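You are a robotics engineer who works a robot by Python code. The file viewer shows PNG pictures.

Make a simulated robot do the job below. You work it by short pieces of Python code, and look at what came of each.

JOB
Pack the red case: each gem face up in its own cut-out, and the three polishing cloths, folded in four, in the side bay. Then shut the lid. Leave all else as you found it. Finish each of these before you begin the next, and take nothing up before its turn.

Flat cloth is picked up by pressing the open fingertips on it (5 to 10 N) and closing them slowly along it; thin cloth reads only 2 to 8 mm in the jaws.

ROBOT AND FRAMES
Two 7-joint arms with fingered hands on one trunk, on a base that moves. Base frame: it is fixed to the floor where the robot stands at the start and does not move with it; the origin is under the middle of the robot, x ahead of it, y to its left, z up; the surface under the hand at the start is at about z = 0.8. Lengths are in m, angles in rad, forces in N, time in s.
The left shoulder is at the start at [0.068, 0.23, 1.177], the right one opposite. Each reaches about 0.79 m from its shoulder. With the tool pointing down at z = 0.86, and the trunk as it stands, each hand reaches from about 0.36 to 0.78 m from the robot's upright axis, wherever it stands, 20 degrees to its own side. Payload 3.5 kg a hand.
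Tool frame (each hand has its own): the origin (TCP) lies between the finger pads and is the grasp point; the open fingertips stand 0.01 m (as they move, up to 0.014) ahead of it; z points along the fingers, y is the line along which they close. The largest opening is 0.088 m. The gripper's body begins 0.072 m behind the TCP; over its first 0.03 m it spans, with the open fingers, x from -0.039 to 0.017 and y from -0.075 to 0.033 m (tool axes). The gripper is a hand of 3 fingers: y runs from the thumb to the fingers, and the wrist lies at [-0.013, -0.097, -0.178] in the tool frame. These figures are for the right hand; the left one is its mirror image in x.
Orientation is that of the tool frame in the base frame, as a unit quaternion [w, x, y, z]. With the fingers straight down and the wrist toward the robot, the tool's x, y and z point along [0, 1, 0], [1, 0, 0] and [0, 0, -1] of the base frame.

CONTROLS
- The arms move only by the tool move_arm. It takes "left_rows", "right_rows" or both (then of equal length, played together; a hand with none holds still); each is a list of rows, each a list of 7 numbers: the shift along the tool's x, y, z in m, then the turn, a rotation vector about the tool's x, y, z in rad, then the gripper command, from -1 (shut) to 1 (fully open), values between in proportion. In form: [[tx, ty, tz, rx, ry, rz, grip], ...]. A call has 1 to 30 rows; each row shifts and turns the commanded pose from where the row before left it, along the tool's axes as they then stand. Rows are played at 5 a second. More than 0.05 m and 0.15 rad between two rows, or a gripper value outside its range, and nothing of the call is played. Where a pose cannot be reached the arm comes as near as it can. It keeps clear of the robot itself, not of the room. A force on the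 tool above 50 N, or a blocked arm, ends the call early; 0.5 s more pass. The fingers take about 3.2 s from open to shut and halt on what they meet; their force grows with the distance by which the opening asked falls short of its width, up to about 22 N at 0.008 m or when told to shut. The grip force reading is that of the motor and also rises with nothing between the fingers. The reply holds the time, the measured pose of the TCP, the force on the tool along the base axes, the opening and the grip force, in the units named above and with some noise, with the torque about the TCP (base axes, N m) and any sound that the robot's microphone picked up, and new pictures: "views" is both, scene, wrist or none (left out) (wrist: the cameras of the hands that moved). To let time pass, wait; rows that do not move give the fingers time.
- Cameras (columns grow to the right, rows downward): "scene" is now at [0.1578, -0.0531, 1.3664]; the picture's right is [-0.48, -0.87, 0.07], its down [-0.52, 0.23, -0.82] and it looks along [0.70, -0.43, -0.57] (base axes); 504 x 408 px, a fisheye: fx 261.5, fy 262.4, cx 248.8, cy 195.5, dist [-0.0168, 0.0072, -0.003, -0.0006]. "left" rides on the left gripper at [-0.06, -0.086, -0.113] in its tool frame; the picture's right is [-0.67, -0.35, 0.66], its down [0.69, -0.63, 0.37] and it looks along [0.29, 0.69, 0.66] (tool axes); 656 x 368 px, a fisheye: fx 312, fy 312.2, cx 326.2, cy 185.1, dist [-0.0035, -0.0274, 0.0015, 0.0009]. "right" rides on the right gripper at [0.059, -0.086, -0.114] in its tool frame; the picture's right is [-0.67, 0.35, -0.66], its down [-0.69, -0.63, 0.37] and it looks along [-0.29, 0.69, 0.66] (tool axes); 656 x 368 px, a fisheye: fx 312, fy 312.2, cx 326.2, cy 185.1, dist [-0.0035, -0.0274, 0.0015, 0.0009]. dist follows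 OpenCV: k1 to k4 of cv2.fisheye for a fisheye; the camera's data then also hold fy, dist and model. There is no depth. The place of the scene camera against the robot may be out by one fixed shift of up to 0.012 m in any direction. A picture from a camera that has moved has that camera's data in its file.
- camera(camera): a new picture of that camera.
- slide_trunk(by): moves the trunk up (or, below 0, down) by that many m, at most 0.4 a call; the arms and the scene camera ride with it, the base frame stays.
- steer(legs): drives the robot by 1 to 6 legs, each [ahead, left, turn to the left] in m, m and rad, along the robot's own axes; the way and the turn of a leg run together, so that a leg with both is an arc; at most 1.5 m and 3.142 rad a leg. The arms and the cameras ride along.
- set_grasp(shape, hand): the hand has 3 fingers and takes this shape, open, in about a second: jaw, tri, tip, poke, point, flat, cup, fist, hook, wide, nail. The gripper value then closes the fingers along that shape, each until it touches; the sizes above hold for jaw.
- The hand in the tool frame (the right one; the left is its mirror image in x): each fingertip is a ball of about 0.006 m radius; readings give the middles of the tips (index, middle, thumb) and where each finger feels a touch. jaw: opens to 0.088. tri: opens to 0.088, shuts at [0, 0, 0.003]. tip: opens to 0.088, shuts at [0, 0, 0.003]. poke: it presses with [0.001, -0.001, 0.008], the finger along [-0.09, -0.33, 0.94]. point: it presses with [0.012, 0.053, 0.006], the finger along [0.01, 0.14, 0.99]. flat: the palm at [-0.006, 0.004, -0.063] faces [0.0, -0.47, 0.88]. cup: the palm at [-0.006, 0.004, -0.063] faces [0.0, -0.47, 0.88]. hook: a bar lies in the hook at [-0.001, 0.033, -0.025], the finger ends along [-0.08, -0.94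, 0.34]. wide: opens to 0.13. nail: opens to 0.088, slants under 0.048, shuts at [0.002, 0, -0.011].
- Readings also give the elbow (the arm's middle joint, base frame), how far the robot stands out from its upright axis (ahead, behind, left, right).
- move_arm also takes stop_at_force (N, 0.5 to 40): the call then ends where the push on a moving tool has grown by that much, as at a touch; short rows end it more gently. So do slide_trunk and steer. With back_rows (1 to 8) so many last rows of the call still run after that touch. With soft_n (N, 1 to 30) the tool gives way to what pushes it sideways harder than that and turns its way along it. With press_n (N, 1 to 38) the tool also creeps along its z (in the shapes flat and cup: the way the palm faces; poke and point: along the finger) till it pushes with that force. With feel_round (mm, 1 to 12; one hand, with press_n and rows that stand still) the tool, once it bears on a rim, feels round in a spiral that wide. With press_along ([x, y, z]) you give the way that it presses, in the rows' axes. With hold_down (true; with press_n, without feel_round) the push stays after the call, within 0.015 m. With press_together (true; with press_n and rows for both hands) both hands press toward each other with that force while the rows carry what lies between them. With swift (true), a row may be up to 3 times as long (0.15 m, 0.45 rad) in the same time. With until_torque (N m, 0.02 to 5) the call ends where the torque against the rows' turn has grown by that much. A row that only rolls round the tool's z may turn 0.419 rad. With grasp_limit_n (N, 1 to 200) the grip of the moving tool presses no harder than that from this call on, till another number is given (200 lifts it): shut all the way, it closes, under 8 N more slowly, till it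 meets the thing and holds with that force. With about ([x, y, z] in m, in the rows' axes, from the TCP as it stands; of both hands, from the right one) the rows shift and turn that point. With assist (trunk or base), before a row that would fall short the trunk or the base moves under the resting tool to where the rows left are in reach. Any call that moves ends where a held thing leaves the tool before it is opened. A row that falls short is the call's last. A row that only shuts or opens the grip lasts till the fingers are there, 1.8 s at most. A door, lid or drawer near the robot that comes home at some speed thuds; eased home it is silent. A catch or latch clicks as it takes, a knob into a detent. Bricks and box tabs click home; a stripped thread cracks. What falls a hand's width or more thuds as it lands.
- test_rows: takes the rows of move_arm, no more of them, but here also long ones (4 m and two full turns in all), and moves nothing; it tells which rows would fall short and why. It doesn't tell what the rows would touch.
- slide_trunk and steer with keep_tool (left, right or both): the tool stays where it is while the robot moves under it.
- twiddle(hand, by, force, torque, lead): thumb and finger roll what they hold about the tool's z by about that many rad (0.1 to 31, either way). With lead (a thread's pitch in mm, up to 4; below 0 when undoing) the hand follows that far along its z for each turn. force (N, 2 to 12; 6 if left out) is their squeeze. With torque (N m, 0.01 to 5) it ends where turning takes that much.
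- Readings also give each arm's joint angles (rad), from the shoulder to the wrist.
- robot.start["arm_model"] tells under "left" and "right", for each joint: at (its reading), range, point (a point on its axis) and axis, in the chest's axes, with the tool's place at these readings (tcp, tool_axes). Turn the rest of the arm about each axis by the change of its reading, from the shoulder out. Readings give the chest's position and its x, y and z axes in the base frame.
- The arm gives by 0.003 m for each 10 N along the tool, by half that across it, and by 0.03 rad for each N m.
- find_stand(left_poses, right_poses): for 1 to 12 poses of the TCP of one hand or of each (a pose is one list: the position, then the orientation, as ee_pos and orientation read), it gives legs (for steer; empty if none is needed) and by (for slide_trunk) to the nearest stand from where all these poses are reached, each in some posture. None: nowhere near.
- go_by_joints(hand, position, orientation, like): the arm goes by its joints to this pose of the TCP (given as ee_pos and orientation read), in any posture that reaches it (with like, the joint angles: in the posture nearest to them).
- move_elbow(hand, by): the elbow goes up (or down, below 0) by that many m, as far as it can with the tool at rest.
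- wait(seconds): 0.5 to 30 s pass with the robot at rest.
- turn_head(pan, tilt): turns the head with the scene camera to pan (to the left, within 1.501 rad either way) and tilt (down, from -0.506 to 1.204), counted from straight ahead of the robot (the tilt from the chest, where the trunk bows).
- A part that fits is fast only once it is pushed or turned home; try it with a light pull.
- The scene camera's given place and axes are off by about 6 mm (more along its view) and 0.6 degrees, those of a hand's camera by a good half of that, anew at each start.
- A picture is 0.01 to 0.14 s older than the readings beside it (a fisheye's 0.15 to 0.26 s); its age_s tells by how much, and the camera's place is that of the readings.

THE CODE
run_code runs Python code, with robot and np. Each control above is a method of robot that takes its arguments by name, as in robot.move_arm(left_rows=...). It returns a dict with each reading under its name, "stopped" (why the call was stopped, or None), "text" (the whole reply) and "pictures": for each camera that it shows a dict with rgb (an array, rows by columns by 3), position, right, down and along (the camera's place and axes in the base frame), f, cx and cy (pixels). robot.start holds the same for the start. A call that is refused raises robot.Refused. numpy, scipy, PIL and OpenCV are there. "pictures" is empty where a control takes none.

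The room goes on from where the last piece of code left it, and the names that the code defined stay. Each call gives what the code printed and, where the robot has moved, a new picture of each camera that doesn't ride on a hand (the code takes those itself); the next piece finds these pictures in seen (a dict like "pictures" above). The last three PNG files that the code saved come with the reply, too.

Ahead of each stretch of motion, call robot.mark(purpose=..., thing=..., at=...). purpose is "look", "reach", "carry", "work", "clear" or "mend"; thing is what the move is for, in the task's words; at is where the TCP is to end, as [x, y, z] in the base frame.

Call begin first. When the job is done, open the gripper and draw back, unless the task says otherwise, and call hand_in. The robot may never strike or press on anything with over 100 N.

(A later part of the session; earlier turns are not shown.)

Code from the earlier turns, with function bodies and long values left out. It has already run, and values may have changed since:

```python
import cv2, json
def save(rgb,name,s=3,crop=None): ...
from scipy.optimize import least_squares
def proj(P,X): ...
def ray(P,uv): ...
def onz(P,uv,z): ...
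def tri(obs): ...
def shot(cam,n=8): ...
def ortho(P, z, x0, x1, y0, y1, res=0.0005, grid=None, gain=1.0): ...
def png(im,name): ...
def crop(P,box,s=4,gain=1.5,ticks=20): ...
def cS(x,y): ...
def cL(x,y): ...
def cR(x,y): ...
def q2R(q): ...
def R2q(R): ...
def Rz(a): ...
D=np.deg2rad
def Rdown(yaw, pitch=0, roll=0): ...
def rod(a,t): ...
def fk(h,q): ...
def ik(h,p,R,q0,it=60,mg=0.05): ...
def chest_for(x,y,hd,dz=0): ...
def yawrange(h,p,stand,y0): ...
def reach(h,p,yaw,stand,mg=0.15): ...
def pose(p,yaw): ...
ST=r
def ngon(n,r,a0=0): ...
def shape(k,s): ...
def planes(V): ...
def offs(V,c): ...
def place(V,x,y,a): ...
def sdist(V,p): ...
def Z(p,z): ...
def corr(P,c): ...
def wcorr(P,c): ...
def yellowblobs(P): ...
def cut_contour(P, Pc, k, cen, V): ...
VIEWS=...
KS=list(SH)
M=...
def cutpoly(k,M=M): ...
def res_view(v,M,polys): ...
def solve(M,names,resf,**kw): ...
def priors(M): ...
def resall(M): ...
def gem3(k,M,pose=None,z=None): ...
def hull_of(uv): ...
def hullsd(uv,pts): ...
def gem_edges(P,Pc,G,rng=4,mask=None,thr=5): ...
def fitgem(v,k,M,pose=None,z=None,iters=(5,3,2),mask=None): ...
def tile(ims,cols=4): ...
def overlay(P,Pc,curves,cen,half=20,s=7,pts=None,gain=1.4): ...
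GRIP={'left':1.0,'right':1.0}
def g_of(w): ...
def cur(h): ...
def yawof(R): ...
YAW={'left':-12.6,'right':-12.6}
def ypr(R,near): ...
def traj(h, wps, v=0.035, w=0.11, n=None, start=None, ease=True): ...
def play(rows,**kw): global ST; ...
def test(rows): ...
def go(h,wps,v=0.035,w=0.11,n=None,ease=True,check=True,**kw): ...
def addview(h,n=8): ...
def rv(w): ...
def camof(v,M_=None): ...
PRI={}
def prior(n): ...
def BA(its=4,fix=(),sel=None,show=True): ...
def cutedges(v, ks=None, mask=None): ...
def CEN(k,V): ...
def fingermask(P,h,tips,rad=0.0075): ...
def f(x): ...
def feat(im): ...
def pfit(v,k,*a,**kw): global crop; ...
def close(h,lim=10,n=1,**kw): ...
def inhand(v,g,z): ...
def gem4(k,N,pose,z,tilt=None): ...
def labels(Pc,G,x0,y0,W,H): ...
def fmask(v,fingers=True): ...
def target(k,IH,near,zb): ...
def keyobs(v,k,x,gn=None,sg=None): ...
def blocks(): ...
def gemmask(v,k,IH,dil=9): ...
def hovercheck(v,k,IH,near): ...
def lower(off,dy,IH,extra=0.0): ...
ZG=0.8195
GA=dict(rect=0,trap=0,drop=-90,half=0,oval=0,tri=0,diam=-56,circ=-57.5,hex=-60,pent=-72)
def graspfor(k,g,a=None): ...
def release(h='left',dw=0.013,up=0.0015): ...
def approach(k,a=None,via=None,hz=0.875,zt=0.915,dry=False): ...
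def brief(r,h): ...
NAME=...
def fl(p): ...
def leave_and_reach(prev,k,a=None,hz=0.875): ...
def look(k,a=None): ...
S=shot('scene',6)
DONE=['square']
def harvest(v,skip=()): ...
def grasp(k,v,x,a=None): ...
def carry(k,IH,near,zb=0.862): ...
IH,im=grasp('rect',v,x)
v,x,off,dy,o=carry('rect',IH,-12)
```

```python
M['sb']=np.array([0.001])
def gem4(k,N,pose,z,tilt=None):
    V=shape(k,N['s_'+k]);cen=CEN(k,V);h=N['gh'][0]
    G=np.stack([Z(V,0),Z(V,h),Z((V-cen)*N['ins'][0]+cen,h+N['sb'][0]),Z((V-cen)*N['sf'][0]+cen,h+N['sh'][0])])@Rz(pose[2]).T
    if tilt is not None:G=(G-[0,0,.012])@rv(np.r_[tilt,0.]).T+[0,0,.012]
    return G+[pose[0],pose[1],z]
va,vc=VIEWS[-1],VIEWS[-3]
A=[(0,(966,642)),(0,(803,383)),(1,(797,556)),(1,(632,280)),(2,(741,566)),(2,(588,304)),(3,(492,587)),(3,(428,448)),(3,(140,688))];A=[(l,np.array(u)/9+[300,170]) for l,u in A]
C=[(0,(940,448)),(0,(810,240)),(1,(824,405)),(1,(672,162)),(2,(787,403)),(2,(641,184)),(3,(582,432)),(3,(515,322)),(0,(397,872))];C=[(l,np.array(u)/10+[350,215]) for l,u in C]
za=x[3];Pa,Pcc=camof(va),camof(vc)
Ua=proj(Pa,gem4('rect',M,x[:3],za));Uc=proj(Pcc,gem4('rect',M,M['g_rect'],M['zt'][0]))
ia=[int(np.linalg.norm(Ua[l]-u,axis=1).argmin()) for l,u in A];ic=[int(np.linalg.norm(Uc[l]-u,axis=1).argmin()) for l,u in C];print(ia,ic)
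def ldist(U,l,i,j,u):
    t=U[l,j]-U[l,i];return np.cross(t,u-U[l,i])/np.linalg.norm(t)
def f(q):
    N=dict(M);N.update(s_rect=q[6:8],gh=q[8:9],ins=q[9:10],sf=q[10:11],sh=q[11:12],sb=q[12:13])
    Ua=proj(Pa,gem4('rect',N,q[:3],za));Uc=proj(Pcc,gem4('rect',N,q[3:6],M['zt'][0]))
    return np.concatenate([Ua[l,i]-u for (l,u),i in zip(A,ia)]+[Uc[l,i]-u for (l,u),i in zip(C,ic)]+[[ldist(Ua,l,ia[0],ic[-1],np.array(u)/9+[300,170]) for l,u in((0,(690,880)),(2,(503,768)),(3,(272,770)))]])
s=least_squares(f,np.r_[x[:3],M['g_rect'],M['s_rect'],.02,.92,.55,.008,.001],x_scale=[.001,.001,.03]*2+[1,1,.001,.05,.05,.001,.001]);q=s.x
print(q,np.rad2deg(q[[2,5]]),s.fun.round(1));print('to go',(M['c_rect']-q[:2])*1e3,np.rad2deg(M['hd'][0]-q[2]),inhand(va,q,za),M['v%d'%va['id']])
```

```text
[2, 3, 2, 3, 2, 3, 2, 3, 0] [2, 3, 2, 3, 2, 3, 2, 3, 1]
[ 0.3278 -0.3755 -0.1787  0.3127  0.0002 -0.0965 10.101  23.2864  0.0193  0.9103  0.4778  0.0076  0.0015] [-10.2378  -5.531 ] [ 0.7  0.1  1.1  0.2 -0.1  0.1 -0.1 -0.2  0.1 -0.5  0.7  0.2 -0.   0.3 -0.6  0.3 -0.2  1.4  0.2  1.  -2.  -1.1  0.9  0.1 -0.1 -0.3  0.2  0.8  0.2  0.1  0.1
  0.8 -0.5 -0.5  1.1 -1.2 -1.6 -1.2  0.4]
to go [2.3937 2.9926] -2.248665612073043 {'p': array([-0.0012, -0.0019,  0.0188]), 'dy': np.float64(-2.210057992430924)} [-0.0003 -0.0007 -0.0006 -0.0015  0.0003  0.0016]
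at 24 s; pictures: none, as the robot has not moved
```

```python
M['gh'][0]=.0195;M['ins'][0]=.915;M['sf'][0]=.51;M['sh'][0]=.0078;M['sb'][0]=.001
IH['p'][:2]=[-.0012,-.0015]
def lower(off,dy,IH,zend=None):
    p,R=cur('left');y=ypr(R,YAW['left'])[0]+dy;c=p+R@IH['p'];c[:2]+=off;R2=Rdown(y)
    pa=np.r_[c[:2],M['zf'][0]+0.008]-R2@IH['p'];pb=pa.copy();pb[2]=zend or 0.8607
    rows,B=traj('left',[(pa,y,None)],n=3,ease=False);rows+=[[0,0,(pa[2]-pb[2])*f,0,0,0,-1.] for f in(.32,.3,.23,.15)]
    r=play({'left':rows},stop_at_force=6);print('   aim',pb,'short by mm',round((r['left_ee_pos'][2]-pb[2])*1e3,1))
    P=shot('left',4);return crop(P,(270,150,450,330),4,1.8)
png(lower(np.array([.002,.0028]),-2.3,IH),'a.png')
```

```text
left t 25.9 pos [ 0.3323 -0.3723  0.8608] ypr [-10.4  -0.2   0. ] F [0.3, -0.1, -0.3] w 0.0131 gf 10.5 stop None
    ['left_touch: [[-0.0051, 0.0089, 0.0037], [0.0099, 0.009, 0.0026], [-0.0002, -0.0104, 0.0031]]']
   aim [ 0.3319 -0.3718  0.8607] short by mm 0.1
at 26 s; pictures: scene, a.png
```

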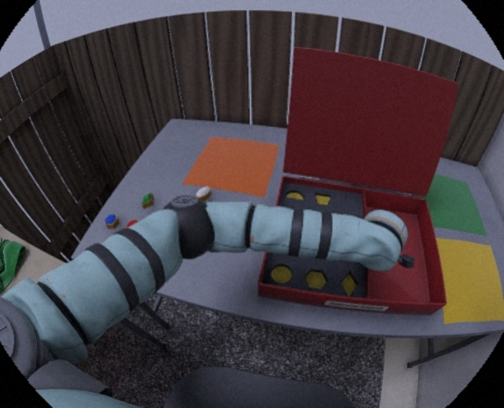

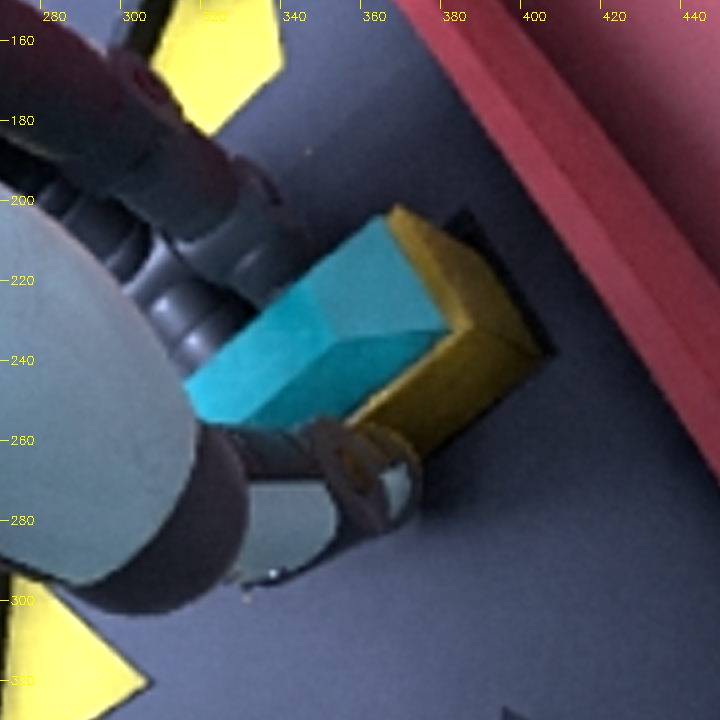

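```python
DONE.append('rect')
v,x,im=leave_and_reach('rect','trap');png(im,'a.png')
def casepic():
    S=shot('scene',6);return crop(S,(250,160,380,310),6,1.5)
png(casepic(),'c.png')
```

```text
left t 26.6 pos [ 0.332  -0.3723  0.8612] ypr [-10.6  -0.2   0. ] F [0.2, -0.2, -0.2] w 0.0156 gf 0.0 stop None
left t 31.0 pos [ 0.4053 -0.0127  0.8745] ypr [-98.8  -0.4  -0.2] F [-2.3, 0.8, -1.1] w 0.057 gf 0.0 stop None
seen trap [ 0.4071 -0.0136] -98.4 diff mm/deg [-0.   0.5] 0.4 rms 4.3300786
at 31 s; pictures: scene, a.png, c.png
```

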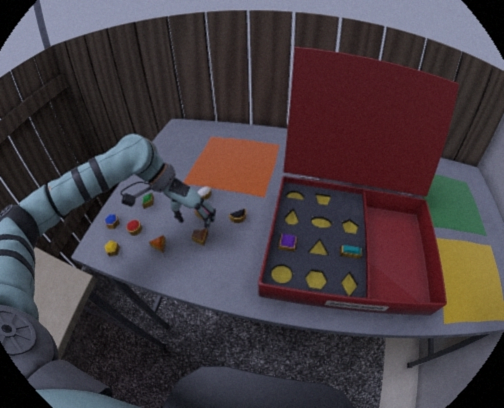

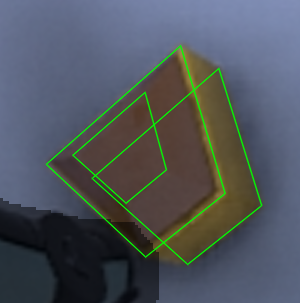

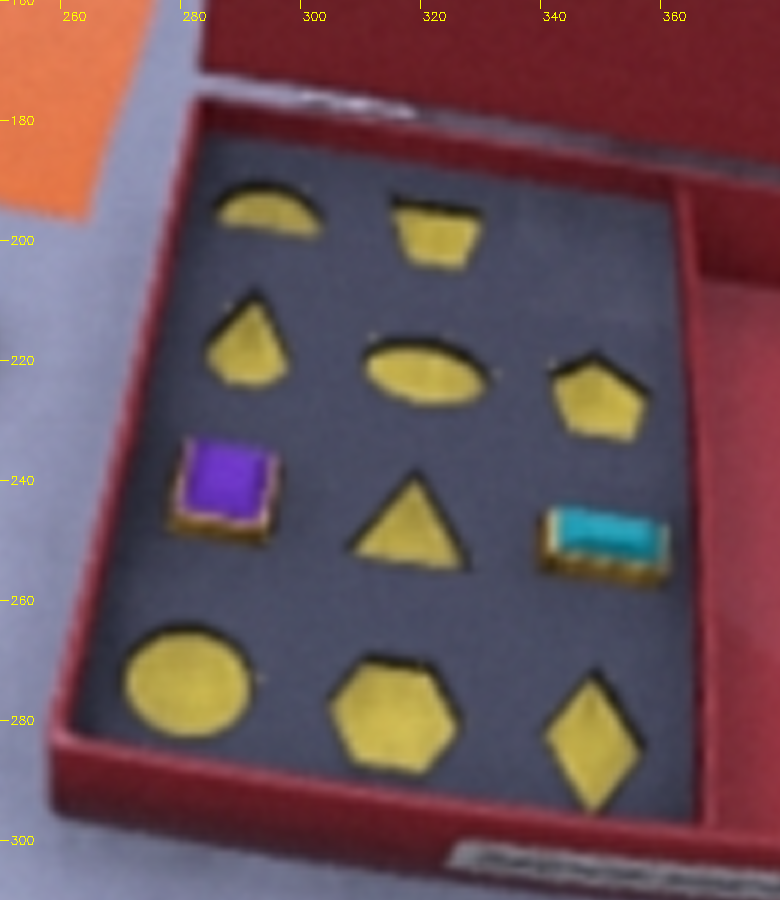

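```python
def V_(i):return camof(VIEWS[i])
cS0,cL0,cR0,cS1,cL1,cR1=[V_(i) for i in range(6)]
def s1(x,y):return (x/3,y/3)
def h2(x,y):return (x/2,y/2)
def s0b(x,y):return (190+x/4,90+y/4)
pts={
'rim fl':[(cS0,cS(788,148)),(cL0,cL(876,368)),(cR0,cR(702,392)),(cL1,h2(802,473)),(cS1,s1(848,532))],
'rim nl':[(cS0,cS(930,617)),(cR0,cR(62,730)),(cS1,s1(779,848))],
'rim fr':[(cS0,s0b(651,563)),(cL1,h2(1097,167)),(cR1,h2(514,233)),(cS1,s1(1273,598))],
'rim nr':[(cS0,s0b(891,873)),(cR1,h2(296,461)),(cS1,s1(1336,909))],
'lid bl':[(cS0,cS(779,127)),(cL0,cL(850,345)),(cR0,cR(722,370)),(cL1,h2(791,464)),(cS1,s1(849,516))],
'lid br':[(cS0,s0b(649,546)),(cL1,h2(1091,159)),(cR1,h2(526,226)),(cS1,s1(1279,589))],
'lid tl':[(cS0,s0b(71,104)),(cL1,h2(499,260)),(cS1,s1(881,141))],
'lid tr':[(cS0,s0b(698,114)),(cS1,s1(1373,247))],
'div far':[(cS0,cS(1110,98)),(cL0,cL(1268,55)),(cR0,cR(983,829)),(cL1,h2(978,311)),(cR1,h2(378,105))],
'div near':[(cS0,cS(1326,472)),(cR0,cR(408,1312)),(cL1,h2(1205,558)),(cR1,h2(133,273))],
'bay fr floor':[(cS0,cS(1307,100)),(cR0,cR(1185,1183)),(cL1,h2(1107,210)),(cS1,s1(1246,643))],
'cloth nl':[(cS0,cS(350,291)),(cL0,cL(245,907)),(cR0,cR(402,77)),(cS1,s1(544,552))],
'cloth nr':[(cS0,cS(727,249)),(cL0,cL(819,568)),(cR0,cR(572,416)),(cS1,s1(792,593))],
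'cloth fl':[(cS0,cS(382,32)),(cL0,cL(55,410)),(cS1,s1(631,409))],
'cloth fr':[(cL0,cL(503,98)),(cS1,s1(836,435))],
}
HD=M['hd'][0]
def toC(p):return Rz(-HD)@np.asarray(p,float)
def fromC(p):return Rz(HD)@np.asarray(p,float)
PT={}
for k,o in pts.items():
    X,e=tri(o);PT[k]=X;print(k,np.round(X,4),'case axes',toC(X).round(4),np.abs(e).max())
for k in KS:
    V=np.array([toC([*p,0])[:2] for p in cutpoly(k)]);print(k,V.min(0),V.max(0))
```

```text
rim fl [ 0.5615 -0.2322  0.865 ] case axes [ 0.5984 -0.1053  0.865 ] 0.8
rim nl [ 0.2575 -0.1638  0.863 ] case axes [ 0.2869 -0.1042  0.863 ] 1.1
rim fr [ 0.47   -0.6448  0.8668] case axes [ 0.5983 -0.528   0.8668] 0.5
rim nr [ 0.1636 -0.576   0.869 ] case axes [ 0.2843 -0.527   0.869 ] 0.3
lid bl [ 0.5726 -0.2317  0.8729] case axes [ 0.6092 -0.1024  0.8729] 0.6
lid br [ 0.4778 -0.6496  0.8742] case axes [ 0.607  -0.531   0.8742] 1.6
lid tl [ 0.6529 -0.249   1.1937] case axes [ 0.6913 -0.102   1.1937] 0.8
lid tr [ 0.5608 -0.6653  1.1949] case axes [ 0.6914 -0.5283  1.1949] 0.3
div far [ 0.5098 -0.4528  0.8592] case axes [ 0.5957 -0.3319  0.8592] 0.3
div near [ 0.2112 -0.3873  0.8583] case axes [ 0.29   -0.3325  0.8583] 1.2
bay fr floor [ 0.4644 -0.638   0.8099] case axes [ 0.5914 -0.5225  0.8099] 1.5
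cloth nl [0.6081 0.0733 0.7963] case axes [0.5779 0.203  0.7963] 0.5
cloth nr [ 0.5477 -0.1809  0.7993] case axes [ 0.5738 -0.0582  0.7993] 0.4
cloth fl [0.8598 0.0121 0.8002] case axes [0.8368 0.1977 0.8002] 0.2
cloth fr [ 0.8052 -0.2419  0.7956] case axes [ 0.8385 -0.0621  0.7956] 0.2
half [ 0.5449 -0.1687] [ 0.5727 -0.1186]
trap [ 0.5401 -0.2405] [ 0.576  -0.1957]
drop [ 0.4583 -0.1602] [ 0.5092 -0.1275]
oval [ 0.4644 -0.2437] [ 0.4963 -0.1925]
square [ 0.3846 -0.1622] [ 0.4214 -0.1254]
rect [ 0.3919 -0.3173] [ 0.414  -0.2672]
tri [ 0.3889 -0.2423] [ 0.431  -0.1937]
diam [ 0.2969 -0.3115] [ 0.3542 -0.2733]
circ [ 0.3037 -0.1658] [ 0.3475 -0.122 ]
hex [ 0.3049 -0.2423] [ 0.3466 -0.1941]
pent [ 0.4615 -0.3146] [ 0.5038 -0.2701]
at 31 s; pictures: none, as the robot has not moved
```

```python
ZG=0.820
IH,im=grasp('trap',v,x);png(im,'a.png')
assert 0.025<ST['left_grip_width']<0.036
v,x,off,dy,o=carry('trap',IH,-12);png(o,'b.png');print(ST['left_fingertips'],inhand(v,x,x[3]))
```

```text
left t 32.1 pos [ 0.4061 -0.0134  0.8199] ypr [-98.4   0.1  -0. ] F [-0.8, -0.6, 0.1] w 0.0476 gf 0.0 stop None
left t 33.7 pos [ 0.4061 -0.0134  0.8202] ypr [-98.4   0.1  -0. ] F [-1.0, -0.6, 0.2] w 0.0281 gf 9.9 stop None
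    ['left_touch: [[-0.0049, 0.0156, 0.0028], [0.0092, 0.0148, 0.0035], [0.0004, -0.0196, 0.0031]]']
   tips [[-0.0044, 0.0192, 0.0032], [0.0084, 0.0192, 0.0042], [0.0008, -0.0231, 0.0029]]
   expected w 0.0324
   in hand {'p': array([ 0.0011, -0.0016,  0.0201]), 'dy': np.float64(1.3380888933177033), 'Tz': np.float64(0.8202)} shift on closing [0.2 1.8] 1.4 zt [0.8001] zf [0.8465] [-0.0049 -0.0015 -0.001  -0.0005  0.0007  0.0011]
left t 37.6 pos [ 0.4981 -0.336   0.882 ] ypr [-13.6   0.2  -0. ] F [-2.2, -0.9, 0.5] w 0.0278 gf 9.8 stop None
    ['left_touch: [[-0.0048, 0.0146, 0.0036], [0.0091, 0.0151, 0.0033], [0.0002, -0.019, 0.003]]']
{'half': 53, 'oval': 57, 'pent': 144}
gem moved in hand (mm,deg) [ 0.1041 -0.1847] -1.4 to go [-0.198   0.8188] 1.2 bottom z 0.8617 rms 6.746041
[[-0.0044, 0.0192, 0.0032], [0.0092, 0.0198, 0.003], [0.0008, -0.0231, 0.0029]] {'p': array([ 0.0013, -0.0008,  0.0203]), 'dy': np.float64(-0.09585460518067457)}
at 38 s; pictures: scene, a.png, b.png
```

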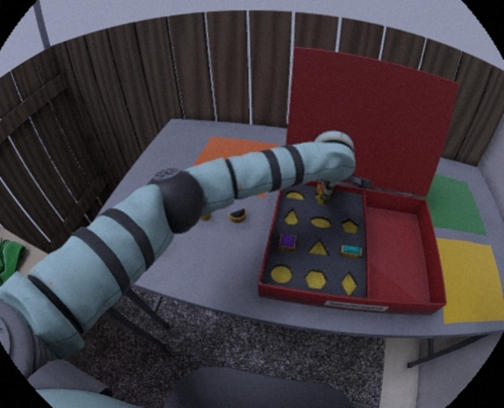

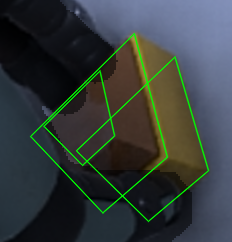

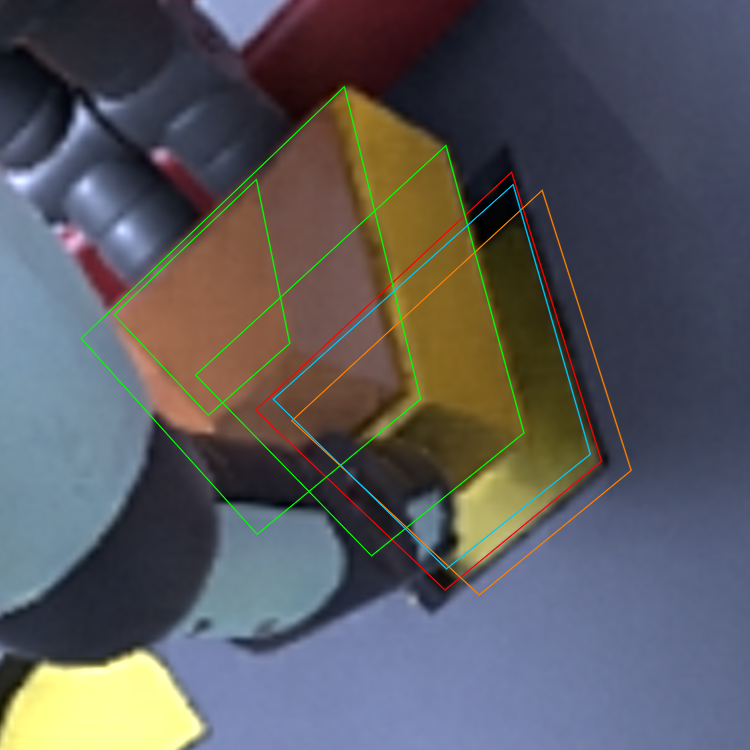

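```python
png(lower(off,dy,IH,0.8615),'a.png')
```

```text
left t 39.3 pos [ 0.4979 -0.3351  0.8635] ypr [-12.7  -0.7   0.3] F [-2.9, 1.6, 4.9] w 0.0274 gf 9.6 stop None
    ['left_touch: [[-0.0052, 0.0149, 0.0032], [0.0092, 0.0366, -0.0055], [-0.0011, -0.0188, 0.0028]]']
   aim [ 0.4979 -0.3351  0.8615] short by mm 2.0
at 39 s; pictures: scene, a.png
```

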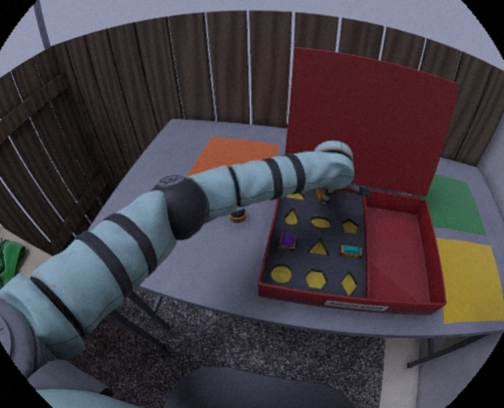

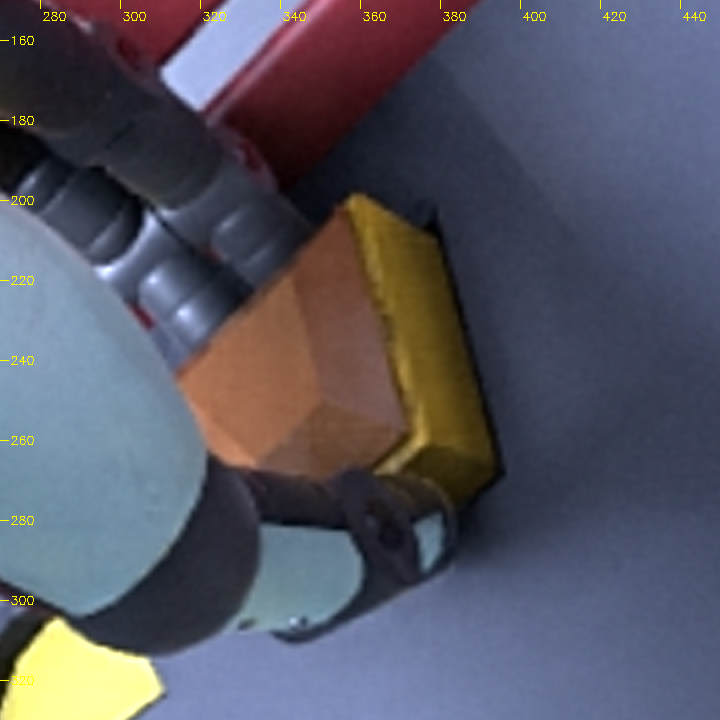

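```python
def approach(k,a=None,hz=0.875,zt=0.915,g1=None,back=0):
    p,yaw,w=graspfor(k,M['g_'+k],a);p0,R0=cur('left');y0=YAW['left'];g1=GRIP['left'] if g1 is None else g1;g2=g_of(w+.022)
    d=p-p0;d[2]=0;L=np.linalg.norm(d);u=d/L
    wps=[(p0+[0,0,.024],y0,g1),(np.r_[(p0+u*.03)[:2],zt],y0+(yaw-y0)*.12,g1+(g2-g1)*.2),(np.r_[(p-u*min(.04,L/3))[:2],max(hz+.02,zt-.012)],y0+(yaw-y0)*.88,g2),(np.r_[p[:2],hz],yaw,g2)]
    return wps,p,yaw,w
def leave_and_reach(prev,k,a=None,hz=0.875,dw=0.009,ty=0,tz=0,**kw):
    g1=g_of(ST['left_grip_width']+dw)
    wps,p,yaw,w=approach(k,a,hz=hz,g1=g1)
    rows,B=traj('left',wps,**kw);t=test({'left':rows+[[0,0,(hz-ZG)/2,0,0,0,0]]*2})
    if not t.startswith('every row'):print(t);raise RuntimeError('short')
    robot.mark(purpose='clear',thing=NAME[prev],at=fl(wps[0][0]))
    r=play({'left':([[0,ty,tz,0,0,0,g1]] if ty or tz else [])+[[0,0,0,0,0,0,g1]]})
    assert r['left_gripper_force']<3
    DONE.append(prev)
    robot.mark(purpose='reach',thing=NAME[k],at=fl(p))
    wps,p,yaw,w=approach(k,a,hz=hz,g1=g1)
    go('left',wps,check=False,**kw)
    return look(k,a)
v,x,im=leave_and_reach('trap','drop',dw=.0055,ty=-.0015,tz=-.001);png(im,'a.png');png(casepic(),'c.png')
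```

```text
left t 40.1 pos [ 0.4968 -0.3346  0.8632] ypr [-12.7  -0.5   0.3] F [-2.8, 0.1, 2.4] w 0.0306 gf 0.1 stop None
    ['left_touch: [-, [0.0089, 0.0374, -0.0067], -]']
left t 42.9 pos [ 0.479  -0.0208  0.8732] ypr [-9.7  0.5 -0.4] F [-1.5, 0.9, -1.2] w 0.0497 gf 0.0 stop None
seen drop [ 0.4773 -0.0182] 78.2 diff mm/deg [-2.5  2.7] -2.1 rms 4.6391783
at 43 s; pictures: scene, a.png, c.png
```

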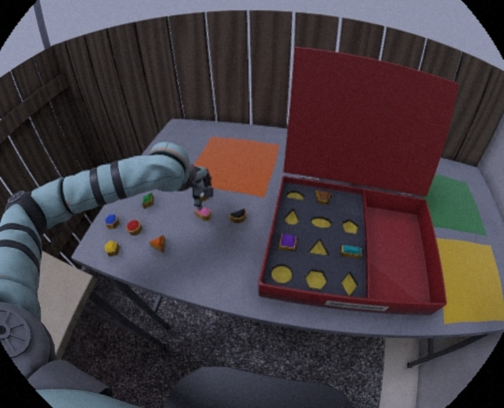

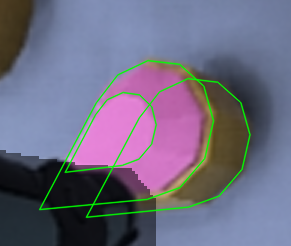

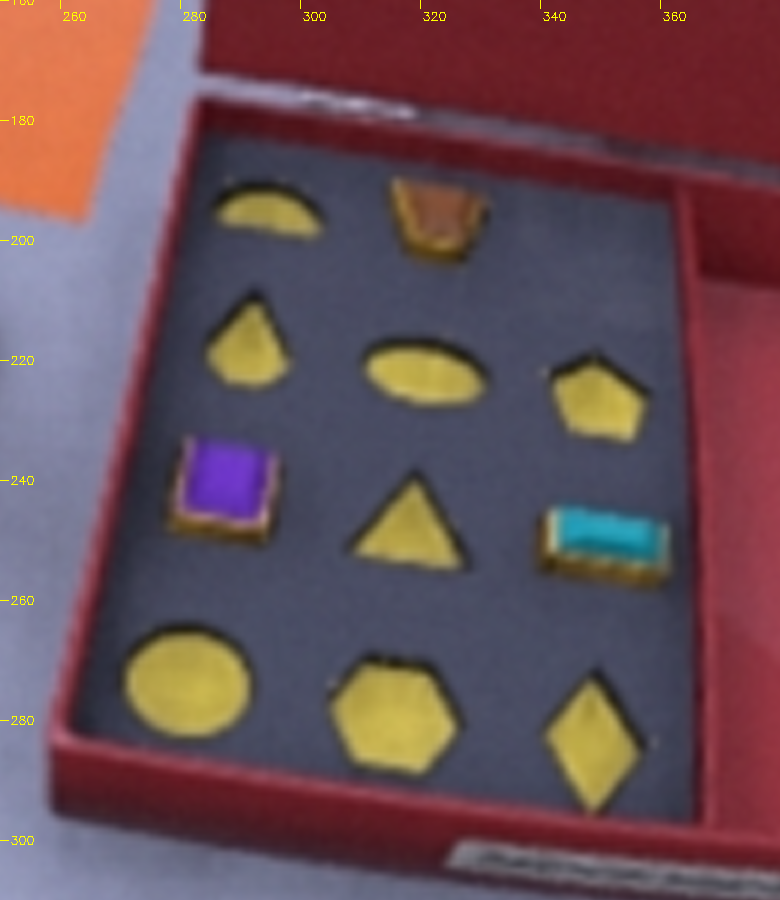

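```python
P2=shot('left',8);print(P2['position']-v['P']['position'],P2['along']-v['P']['along'],P2['age_s'])
a=cv2.cvtColor(P2['rgbf'],cv2.COLOR_RGB2GRAY);b=cv2.cvtColor(v['P']['rgbf'],cv2.COLOR_RGB2GRAY)
print(cv2.phaseCorrelate(a[20:340,400:600],b[20:340,400:600]))
Pc=camof(v);im=crop(P2,(200,0,656,368),3,1.3)
for k in('drop','oval','half'):
    for c in gem4(k,M,M['g_'+k],M['zt'][0])[[0,1,3]]:cv2.polylines(im,[np.round((proj(Pc,c)-[200,0])*3*16).astype(np.int32)],True,(0,255,0),1,cv2.LINE_AA,4)
for k in KS:
    cv2.polylines(im,[np.round((proj(Pc,Z(cutpoly(k),M['zf'][0]))-[200,0])*3*16).astype(np.int32)],True,(255,0,0),1,cv2.LINE_AA,4)
png(im,'a.png');print(ST['text'])
```

```text
[0. 0. 0.] [0. 0. 0.] 0.196
((0.007574942723948652, -0.00678973380203729), 1.011258546680212)
time_s: 42.9
left_ee_pos: [0.479, -0.0208, 0.8732]
left_orientation: [-0.001, 0.764, 0.645, -0.005]
left_force: [-1.5, 0.9, -1.2]
left_ft_torque: [-0.09, -0.24, -0.06]
left_grip_width: 0.0497
left_gripper_force: 0.0
left_shape: jaw
left_fingertips: [[-0.0055, 0.0288, 0.0035], [0.0092, 0.0296, 0.0031], [0.0, -0.0314, 0.0029]]
left_joint angles: [0.972, 1.129, -0.96, 1.873, 1.134, -1.36, 1.492]
left_elbow: [0.24, 0.255, 1.08]
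right_ee_pos: [0.095, -0.6329, 1.189]
right_orientation: [0.001, 0.782, 0.623, 0.001]
right_force: [-2.2, -0.7, -1.5]
right_ft_torque: [-0.03, -0.32, -0.03]
right_grip_width: 0.0876
right_gripper_force: 0.1
right_shape: jaw
right_fingertips: [[0.0051, 0.0492, 0.0016], [-0.0096, 0.0495, 0.0028], [0.0004, -0.0496, 0.0008]]
right_joint angles: [-0.602, 1.538, 1.506, 2.11, 2.433, -1.993, 1.1]
right_elbow: [-0.222, -0.672, 1.185]
left joints allow a turn about the tool's z of: [4.887, -1.047]
trunk travel left (down, up): [-0.226, 0.228]
robot x, y, heading: [-0.1124, -0.1451, -0.22]
stands out: [0.6, 0.25, 0.54, 0.61]
chest position: [-0.0972, -0.1489, 1.1522]
chest axes: [[0.9659, -0.2182, -0.139], [0.2204, 0.9754, 0.0002], [0.1356, -0.0308, 0.9903]]
head pan, tilt: [0.25, 0.679]
at 43 s; pictures: a.png
```

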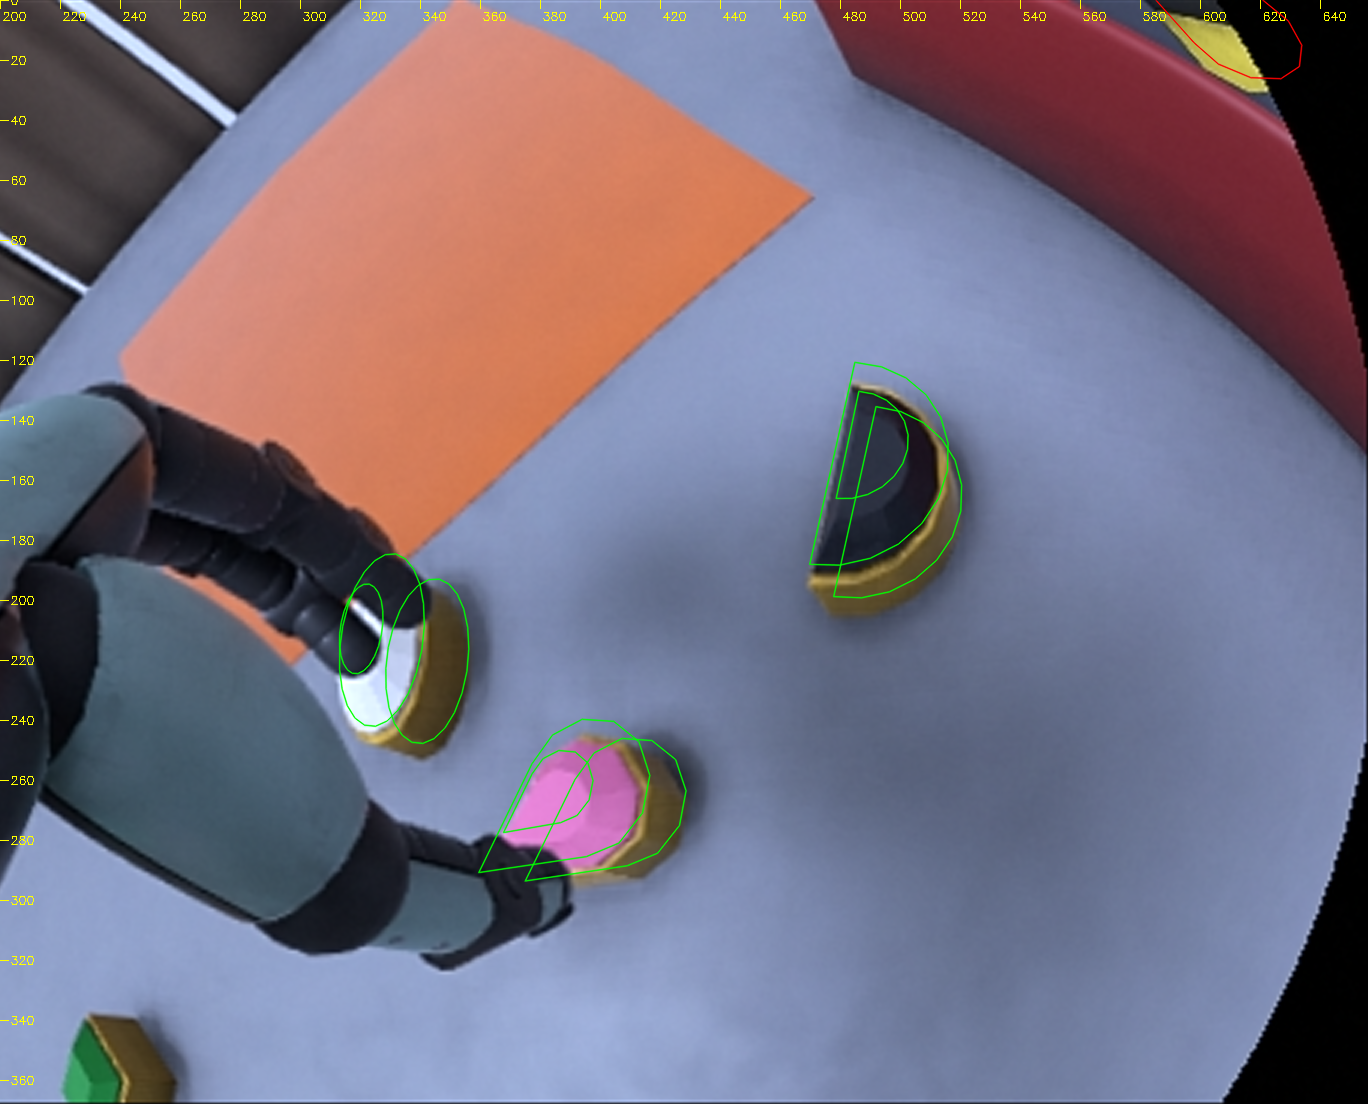

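```python
ST=robot.wait(seconds=0.5);brief(ST,'left')
VIEWS.pop()
v,x,im=look('drop');png(im,'a.png');ims=harvest(v,['drop'])
```

```text
left t 43.4 pos [ 0.479  -0.0211  0.8734] ypr [-9.7  0.5 -0.4] F [-1.4, 0.8, -1.0] w 0.0497 gf 0.0 stop None
seen drop [ 0.479  -0.0213] 77.1 diff mm/deg [-0.8 -0.3] -3.2 rms 4.812346
  also half [-0.6 -0.4] 0.6
at 43 s; pictures: scene, a.png
```

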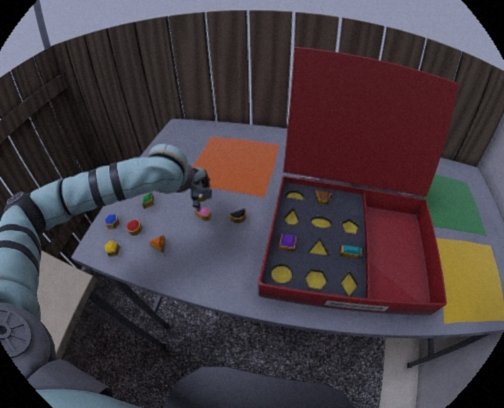

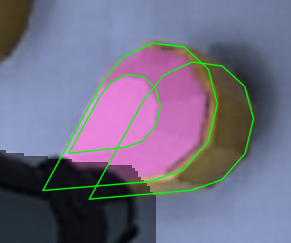

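```python
for w in VIEWS[6:-1]:PRI['v%d'%w['id']]=(np.zeros(6),np.r_[[.0015]*3,[.003]*3])
_shape=shape
ND=9;NH=13;NO=24
def shape(k,s):
    if k=='drop':
        s=np.asarray(s,float);a=np.linspace(s[2],2*np.pi-s[2],ND);return np.vstack([[s[1],0],np.stack([s[0]*np.cos(a),s[0]*np.sin(a)],1)])*1e-3
    if k=='half':
        s=np.asarray(s,float)*1e-3;a=np.linspace(-np.pi/2,np.pi/2,NH);return np.stack([s[1]*np.cos(a)-s[1]*0.42,s[0]*np.sin(a)],1)
    if k=='oval':return ngon(NO,1)*np.asarray(s[:2],float)*1e-3
    return _shape(k,s)
BA(3,fix=('clr','gh','sh'))
def fitcut(k):
    B=[b for b in blocks() if b[3][0]=='cut' and b[3][2]==k and b[3][1]>=6];n=len(M['s_'+k])
    def f(x):
        N=dict(M);N['c_'+k]=x[:2];N['s_'+k]=x[2:];return np.concatenate([b[0](N) for b in B])
    s=least_squares(f,np.r_[M['c_'+k],M['s_'+k]],loss='soft_l1',x_scale=[.001,.001]+[1]*n);return s
for ND in(6,7,8,9,10,11):s=fitcut('drop');print('drop',ND,s.cost,len(s.fun),s.x)
ND=9
for NH in(7,8,9,10,11,13):s=fitcut('half');print('half',NH,s.cost,len(s.fun),s.x)
NH=13
for NO in(12,14,16,20,24,32):s=fitcut('oval');print('oval',NO,s.cost,len(s.fun),s.x)
NO=24
png(ortho(dict(camof(v),rgbf=v['P']['rgbf'],rgb=None),M['zt'][0]+.0205,0.44,0.52,-0.15,0.02,0.00012,None,1.5),'a.png')
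```

```text
cost 292.6 [(0.8, ('kp', 2, 'half')), (0.8, ('kp', 3, 'drop')), (0.9, ('kp', 0, 'rect')), (1.0, ('cut', 8, 'half')), (1.4, ('kp', 0, 'oval'))]
left [-0.0048 -0.0014 -0.0009  0.0005  0.0009  0.0015] [0.0006 0.0006 0.0011 0.0017 0.0014 0.0017]
zf [0.8469] [0.0011]
dep [0.0076] [0.0001]
hd [-0.2198] [0.0024]
zt [0.8007] [0.0013]
bcleft [-0.0854] [0.0387]
drop 6 16.041418940013404 81 [ 0.4317 -0.2433 15.3485 31.4538  1.3609]
drop 7 31.207001311276546 81 [ 0.4318 -0.2433 15.2533 31.5368  1.3938]
drop 8 35.176108386956955 81 [ 0.4314 -0.2432 14.8907 31.7074  1.0733]
drop 9 28.65633717388187 81 [ 0.4314 -0.2432 14.943  31.7222  1.0023]
drop 10 28.716158297978204 81 [ 0.4315 -0.2432 14.8287 31.6104  1.0822]
drop 11 26.944155943065407 81 [ 0.4316 -0.2432 14.8382 31.636   1.1962]
half 7 36.417211847992924 109 [ 0.5117 -0.2608 23.9281 25.1749]
half 8 32.24798112324188 109 [ 0.5116 -0.2608 23.8244 25.0646]
half 9 25.40908452465432 109 [ 0.5116 -0.2608 23.7193 24.9953]
half 10 27.66958046477319 109 [ 0.5116 -0.2608 23.5963 24.9376]
half 11 28.64218539948367 109 [ 0.5116 -0.2608 23.5551 24.8879]
half 13 26.89247092950086 109 [ 0.5115 -0.2608 23.5441 24.818 ]
oval 12 77.15883042646495 191 [ 0.421  -0.3168 14.7862 24.7194]
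oval 14 99.39060897568251 191 [ 0.421  -0.3168 14.6991 24.5215]
oval 16 55.16798521259051 191 [ 0.421  -0.3168 14.6386 24.417 ]
oval 20 52.985229565554164 191 [ 0.4209 -0.3168 14.5678 24.3115]
oval 24 48.75160195125294 191 [ 0.4209 -0.3168 14.5318 24.2778]
oval 32 47.753259365795365 191 [ 0.421  -0.3168 14.4943 24.2223]
at 43 s; pictures: a.png
```

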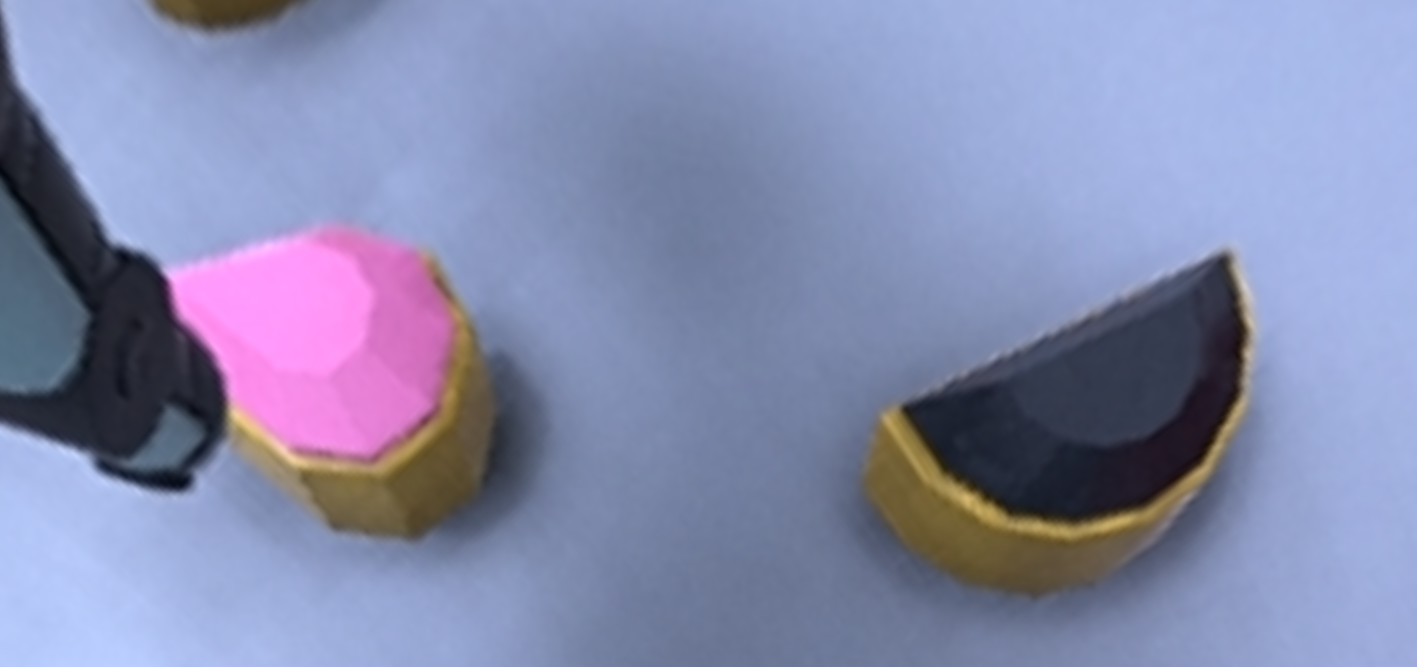

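```python
ND=6;NH=9;M['s_drop']=np.array([15.3,31.5,1.38])
for vi,w in enumerate(VIEWS):
    for k in('drop','half'):
        if k in w.get('kp',{}):
            x_,rms,im=pfit(w,k,mask=fmask(w) if vi>=6 else None,its=9);keyobs(w,k,x_);print(vi,k,x_[:2],np.rad2deg(x_[2]).round(1),round(rms,1))
BA(3,fix=('clr','gh','sh'));print(M['s_drop'],M['s_half'])
x,rms,im=pfit(v,'drop',mask=fmask(v),its=12);print(x,np.rad2deg(x[2]))
XO=dict(diam=-.001,drop=-.003);GA['drop']=-62.3
def graspfor(k,g,a=None):
    a=GA[k] if a is None else a;V=shape(k,M['s_'+k]);R2=Rz(D(a))[:2,:2];W=V@R2;xo=XO.get(k,.0013)
    def reach_(x,sg):
        ys=np.arange(0,.05,.0002)*sg;p=np.stack([ys,np.full_like(ys,x-xo)],1)
        e=np.roll(W,-1,0)-W;t=np.clip(((p[:,None]-W)*e).sum(-1)/(e*e).sum(1),0,1);dd=np.linalg.norm(p[:,None]-W-t[...,None]*e,axis=-1).min(1)
        return ys[np.where((dd>.0045)&(sdist(W,p)>0))[0][0]]
    yf=(reach_(-.005,1)+reach_(.009,1))/2;yt=reach_(0,-1);mid=(yf+yt)/2+.0008
    yaw=np.rad2deg(g[2])+a;p=np.r_[g[:2],ZG]+Rdown(yaw)@[-xo,mid,0]
    return p,yaw,yf-yt-0.012
def go(h,wps,v=0.035,w=0.11,n=None,ease=True,check=True,still=1,**kw):
    rows,B=traj(h,wps,v,w,n,ease=ease);rows+=[[0.,0,0,0,0,0,rows[-1][6]]]*still
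    if check and len(rows)<=30:
        t=test({h:rows})
        if not t.startswith('every row'):print('TEST:',t);raise RuntimeError('falls short')
    return play({h:rows},**kw)
def grasp(k,v,x,a=None):
    keyobs(v,k,x);harvest(v,[k]);BA(2,fix=('clr','gh','sh'),show=False)
    x,rms,im=pfit(v,k,x[:3],mask=fmask(v),its=8);g=x[:3].copy();g[:2]-=M['v%d'%v['id']][:2]
    p,yaw,w=graspfor(k,g,a);yaw+=360*round((YAW['left']-yaw)/360)
    go('left',[(np.r_[p[:2],.845],yaw,g_of(w+.02)),(p,yaw,g_of(w+.016))],v=0.02,still=0)
    r=close('left');print('   expected w',w)
    v2=addview('left');x2,rms,im2=pfit(v2,k,x[:3],mask=fmask(v2),its=12);IH=inhand(v2,x2,x2[3]);IH['Tz']=v2['P']['T'][2]
    print('   in hand',IH,'shift on closing',((x2[:2]-x[:2])*1e3).round(1),np.rad2deg(x2[2]-x[2]).round(1))
    return IH,im2
IH,im=grasp('drop',v,x);png(cv2.resize(im,None,fx=2,fy=2),'a.png')
assert 0.02<ST['left_grip_width']<0.032
v,x,off,dy,o=carry('drop',IH,-75);png(o,'b.png');print(ST['left_fingertips'],inhand(v,x,x[3]))
```

```text
0 drop [ 0.4788 -0.0212] 80.9 4.9
0 half [ 0.4725 -0.1115] -155.3 4.3
1 drop [ 0.4793 -0.0201] 79.5 4.4
1 half [ 0.4721 -0.1119] -153.9 4.6
2 drop [ 0.4787 -0.0209] 81.0 5.2
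2 half [ 0.4712 -0.111 ] -155.1 5.2
3 drop [ 0.4793 -0.0213] 82.2 5.6
3 half [ 0.4728 -0.1109] -158.6 5.0
10 drop [ 0.4793 -0.0209] 77.7 7.3
10 half [ 0.4719 -0.1117] -153.5 5.2
16 half [ 0.4716 -0.1117] -154.8 5.4
cost 279.4 [(0.7, ('cut', 6, 'trap')), (0.8, ('cut', 15, 'oval')), (0.9, ('kp', 0, 'rect')), (1.0, ('cut', 8, 'half')), (1.4, ('kp', 0, 'oval'))]
left [-0.0048 -0.0015 -0.0008  0.0004  0.0009  0.0015] [0.0006 0.0006 0.0011 0.0017 0.0014 0.0017]
zf [0.8468] [0.0011]
dep [0.0076] [0.0001]
hd [-0.2194] [0.0024]
zt [0.8007] [0.0013]
bcleft [-0.0859] [0.0387]
[15.2641 31.5433  1.3324] [23.6716 25.2025]
[ 0.4787 -0.0214  1.3608  0.8007  0.      0.    ] 77.97008127637223
  also half [-0.  -0.2] 0.5
left t 45.2 pos [ 0.4788 -0.0181  0.8199] ypr [15.3 -0.   0.3] F [-0.8, -0.1, -0.6] w 0.0416 gf 0.2 stop None
left t 46.7 pos [ 0.4788 -0.0181  0.82  ] ypr [15.3 -0.   0.3] F [-0.7, -0.1, -0.6] w 0.0237 gf 10.1 stop None
    ['left_touch: [[-0.0051, 0.0141, 0.0029], [0.0093, 0.0129, 0.0035], [-0.0018, -0.016, 0.0027]]']
   tips [[-0.0051, 0.0186, 0.004], [0.009, 0.0183, 0.0025], [0.0, -0.0201, 0.0037]]
   expected w 0.026400000000000003
   in hand {'p': array([-0.0042, -0.0008,  0.0193]), 'dy': np.float64(64.70316378290423), 'Tz': np.float64(0.82)} shift on closing [ 0.3 -1. ] 2.2
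left t 51.0 pos [ 0.4367 -0.2433  0.8814] ypr [-77.1   0.   -0.1] F [-1.2, 0.3, 0.0] w 0.0219 gf 10.1 stop None
    ['left_touch: [[-0.0065, 0.0138, 0.0048], [0.0091, 0.0131, 0.0042], [-0.0021, -0.0155, 0.0027]]']
{'oval': 84, 'tri': 112, 'diam': 25, 'circ': 58, 'hex': 106, 'pent': 69}
gem moved in hand (mm,deg) [-0.2619  0.0005] -0.9 to go [0.2566 0.2661] 0.8 bottom z 0.8617 rms 6.183435
[[-0.0054, 0.0169, 0.0034], [0.0093, 0.017, 0.005], [0.0, -0.0201, 0.0037]] {'p': array([-0.0047, -0.0008,  0.0197]), 'dy': np.float64(63.75991651178671)}
at 51 s; pictures: scene, a.png, b.png
```

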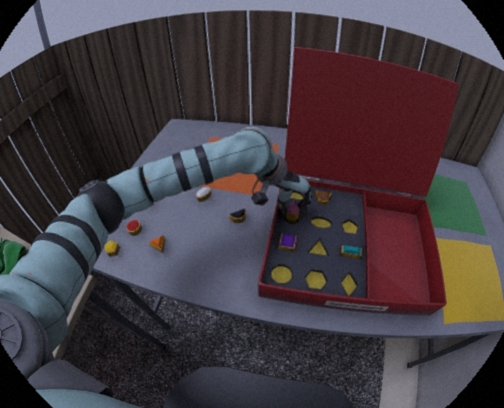

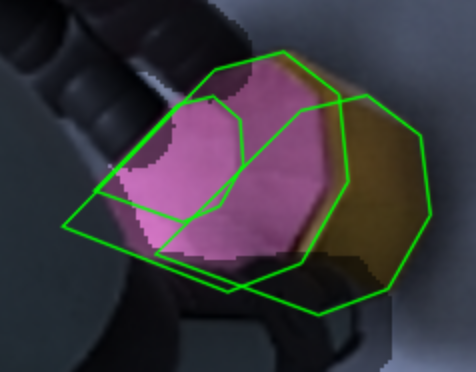

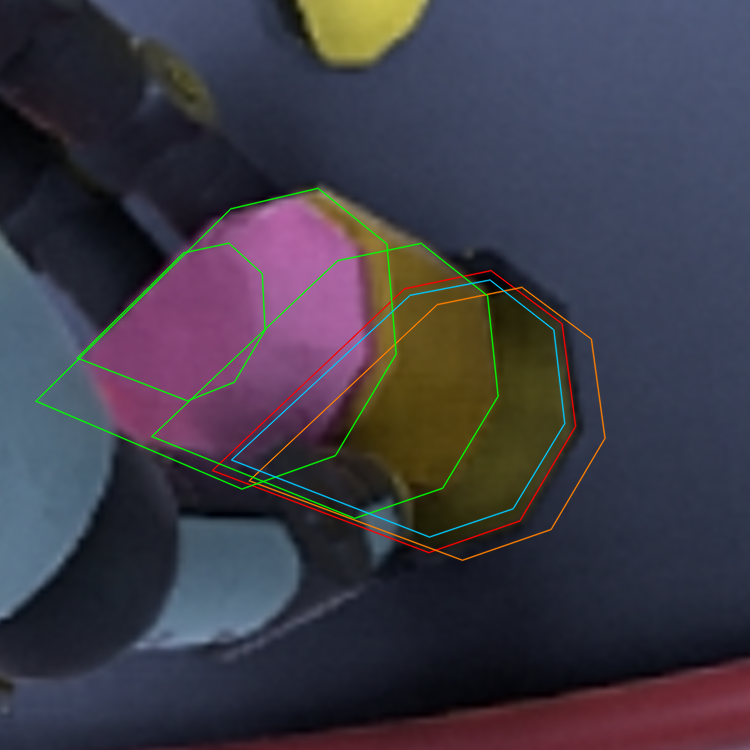

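```python
png(lower(off,dy+0.4,IH,0.8615),'a.png')
```

```text
left t 52.7 pos [ 0.4373 -0.2433  0.8618] ypr [-76.2  -0.    0.3] F [-2.0, 0.8, -0.7] w 0.0219 gf 10.8 stop None
    ['left_touch: [[-0.0064, 0.0133, 0.0045], [0.0086, 0.0138, 0.0043], [-0.0018, -0.0163, 0.0023]]']
   aim [ 0.4369 -0.2429  0.8615] short by mm 0.3
at 53 s; pictures: scene, a.png
```

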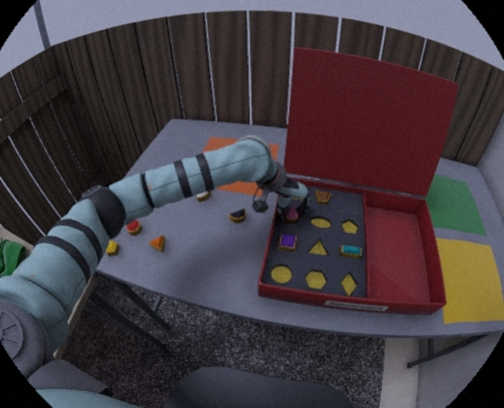

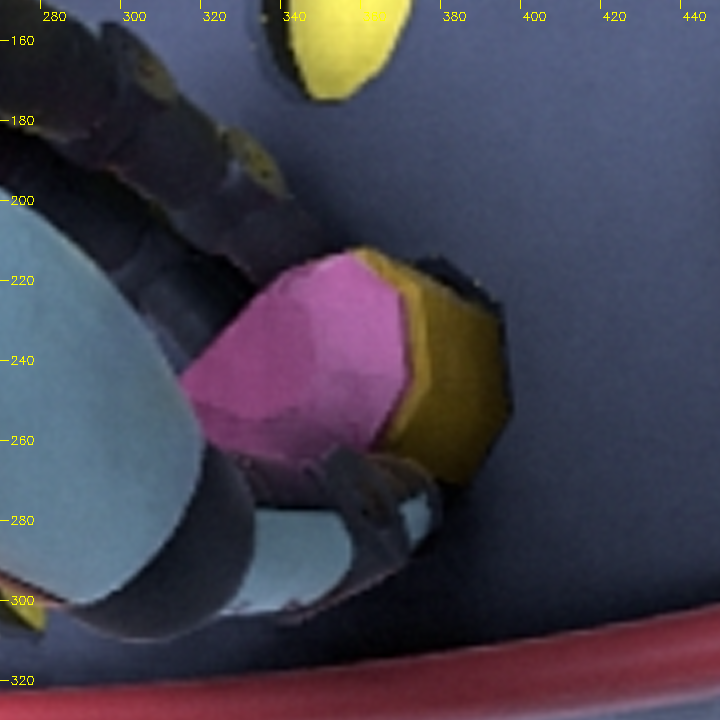

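```python
v,x,im=leave_and_reach('drop','half',dw=.007,ty=.001);png(im,'a.png');png(casepic(),'c.png');print(ST['left_joint angles'],ST['left_elbow'])
```

```text
left t 53.6 pos [ 0.4369 -0.244   0.8615] ypr [-76.2  -0.    0.3] F [-1.7, 1.3, -0.5] w 0.0278 gf 0.1 stop None
left t 57.2 pos [ 0.4691 -0.1116  0.875 ] ypr [-153.9   -0.5    0.3] F [-2.1, 0.7, 0.7] w 0.0403 gf 0.1 stop None
seen half [ 0.4727 -0.1083] -154.4 diff mm/deg [0.2 3.4] -0.2 rms 4.4489093
[1.349, 0.478, -0.873, 0.606, 2.581, -2.346, -1.204] [0.305, 0.048, 1.0799]
at 57 s; pictures: scene, a.png, c.png
```

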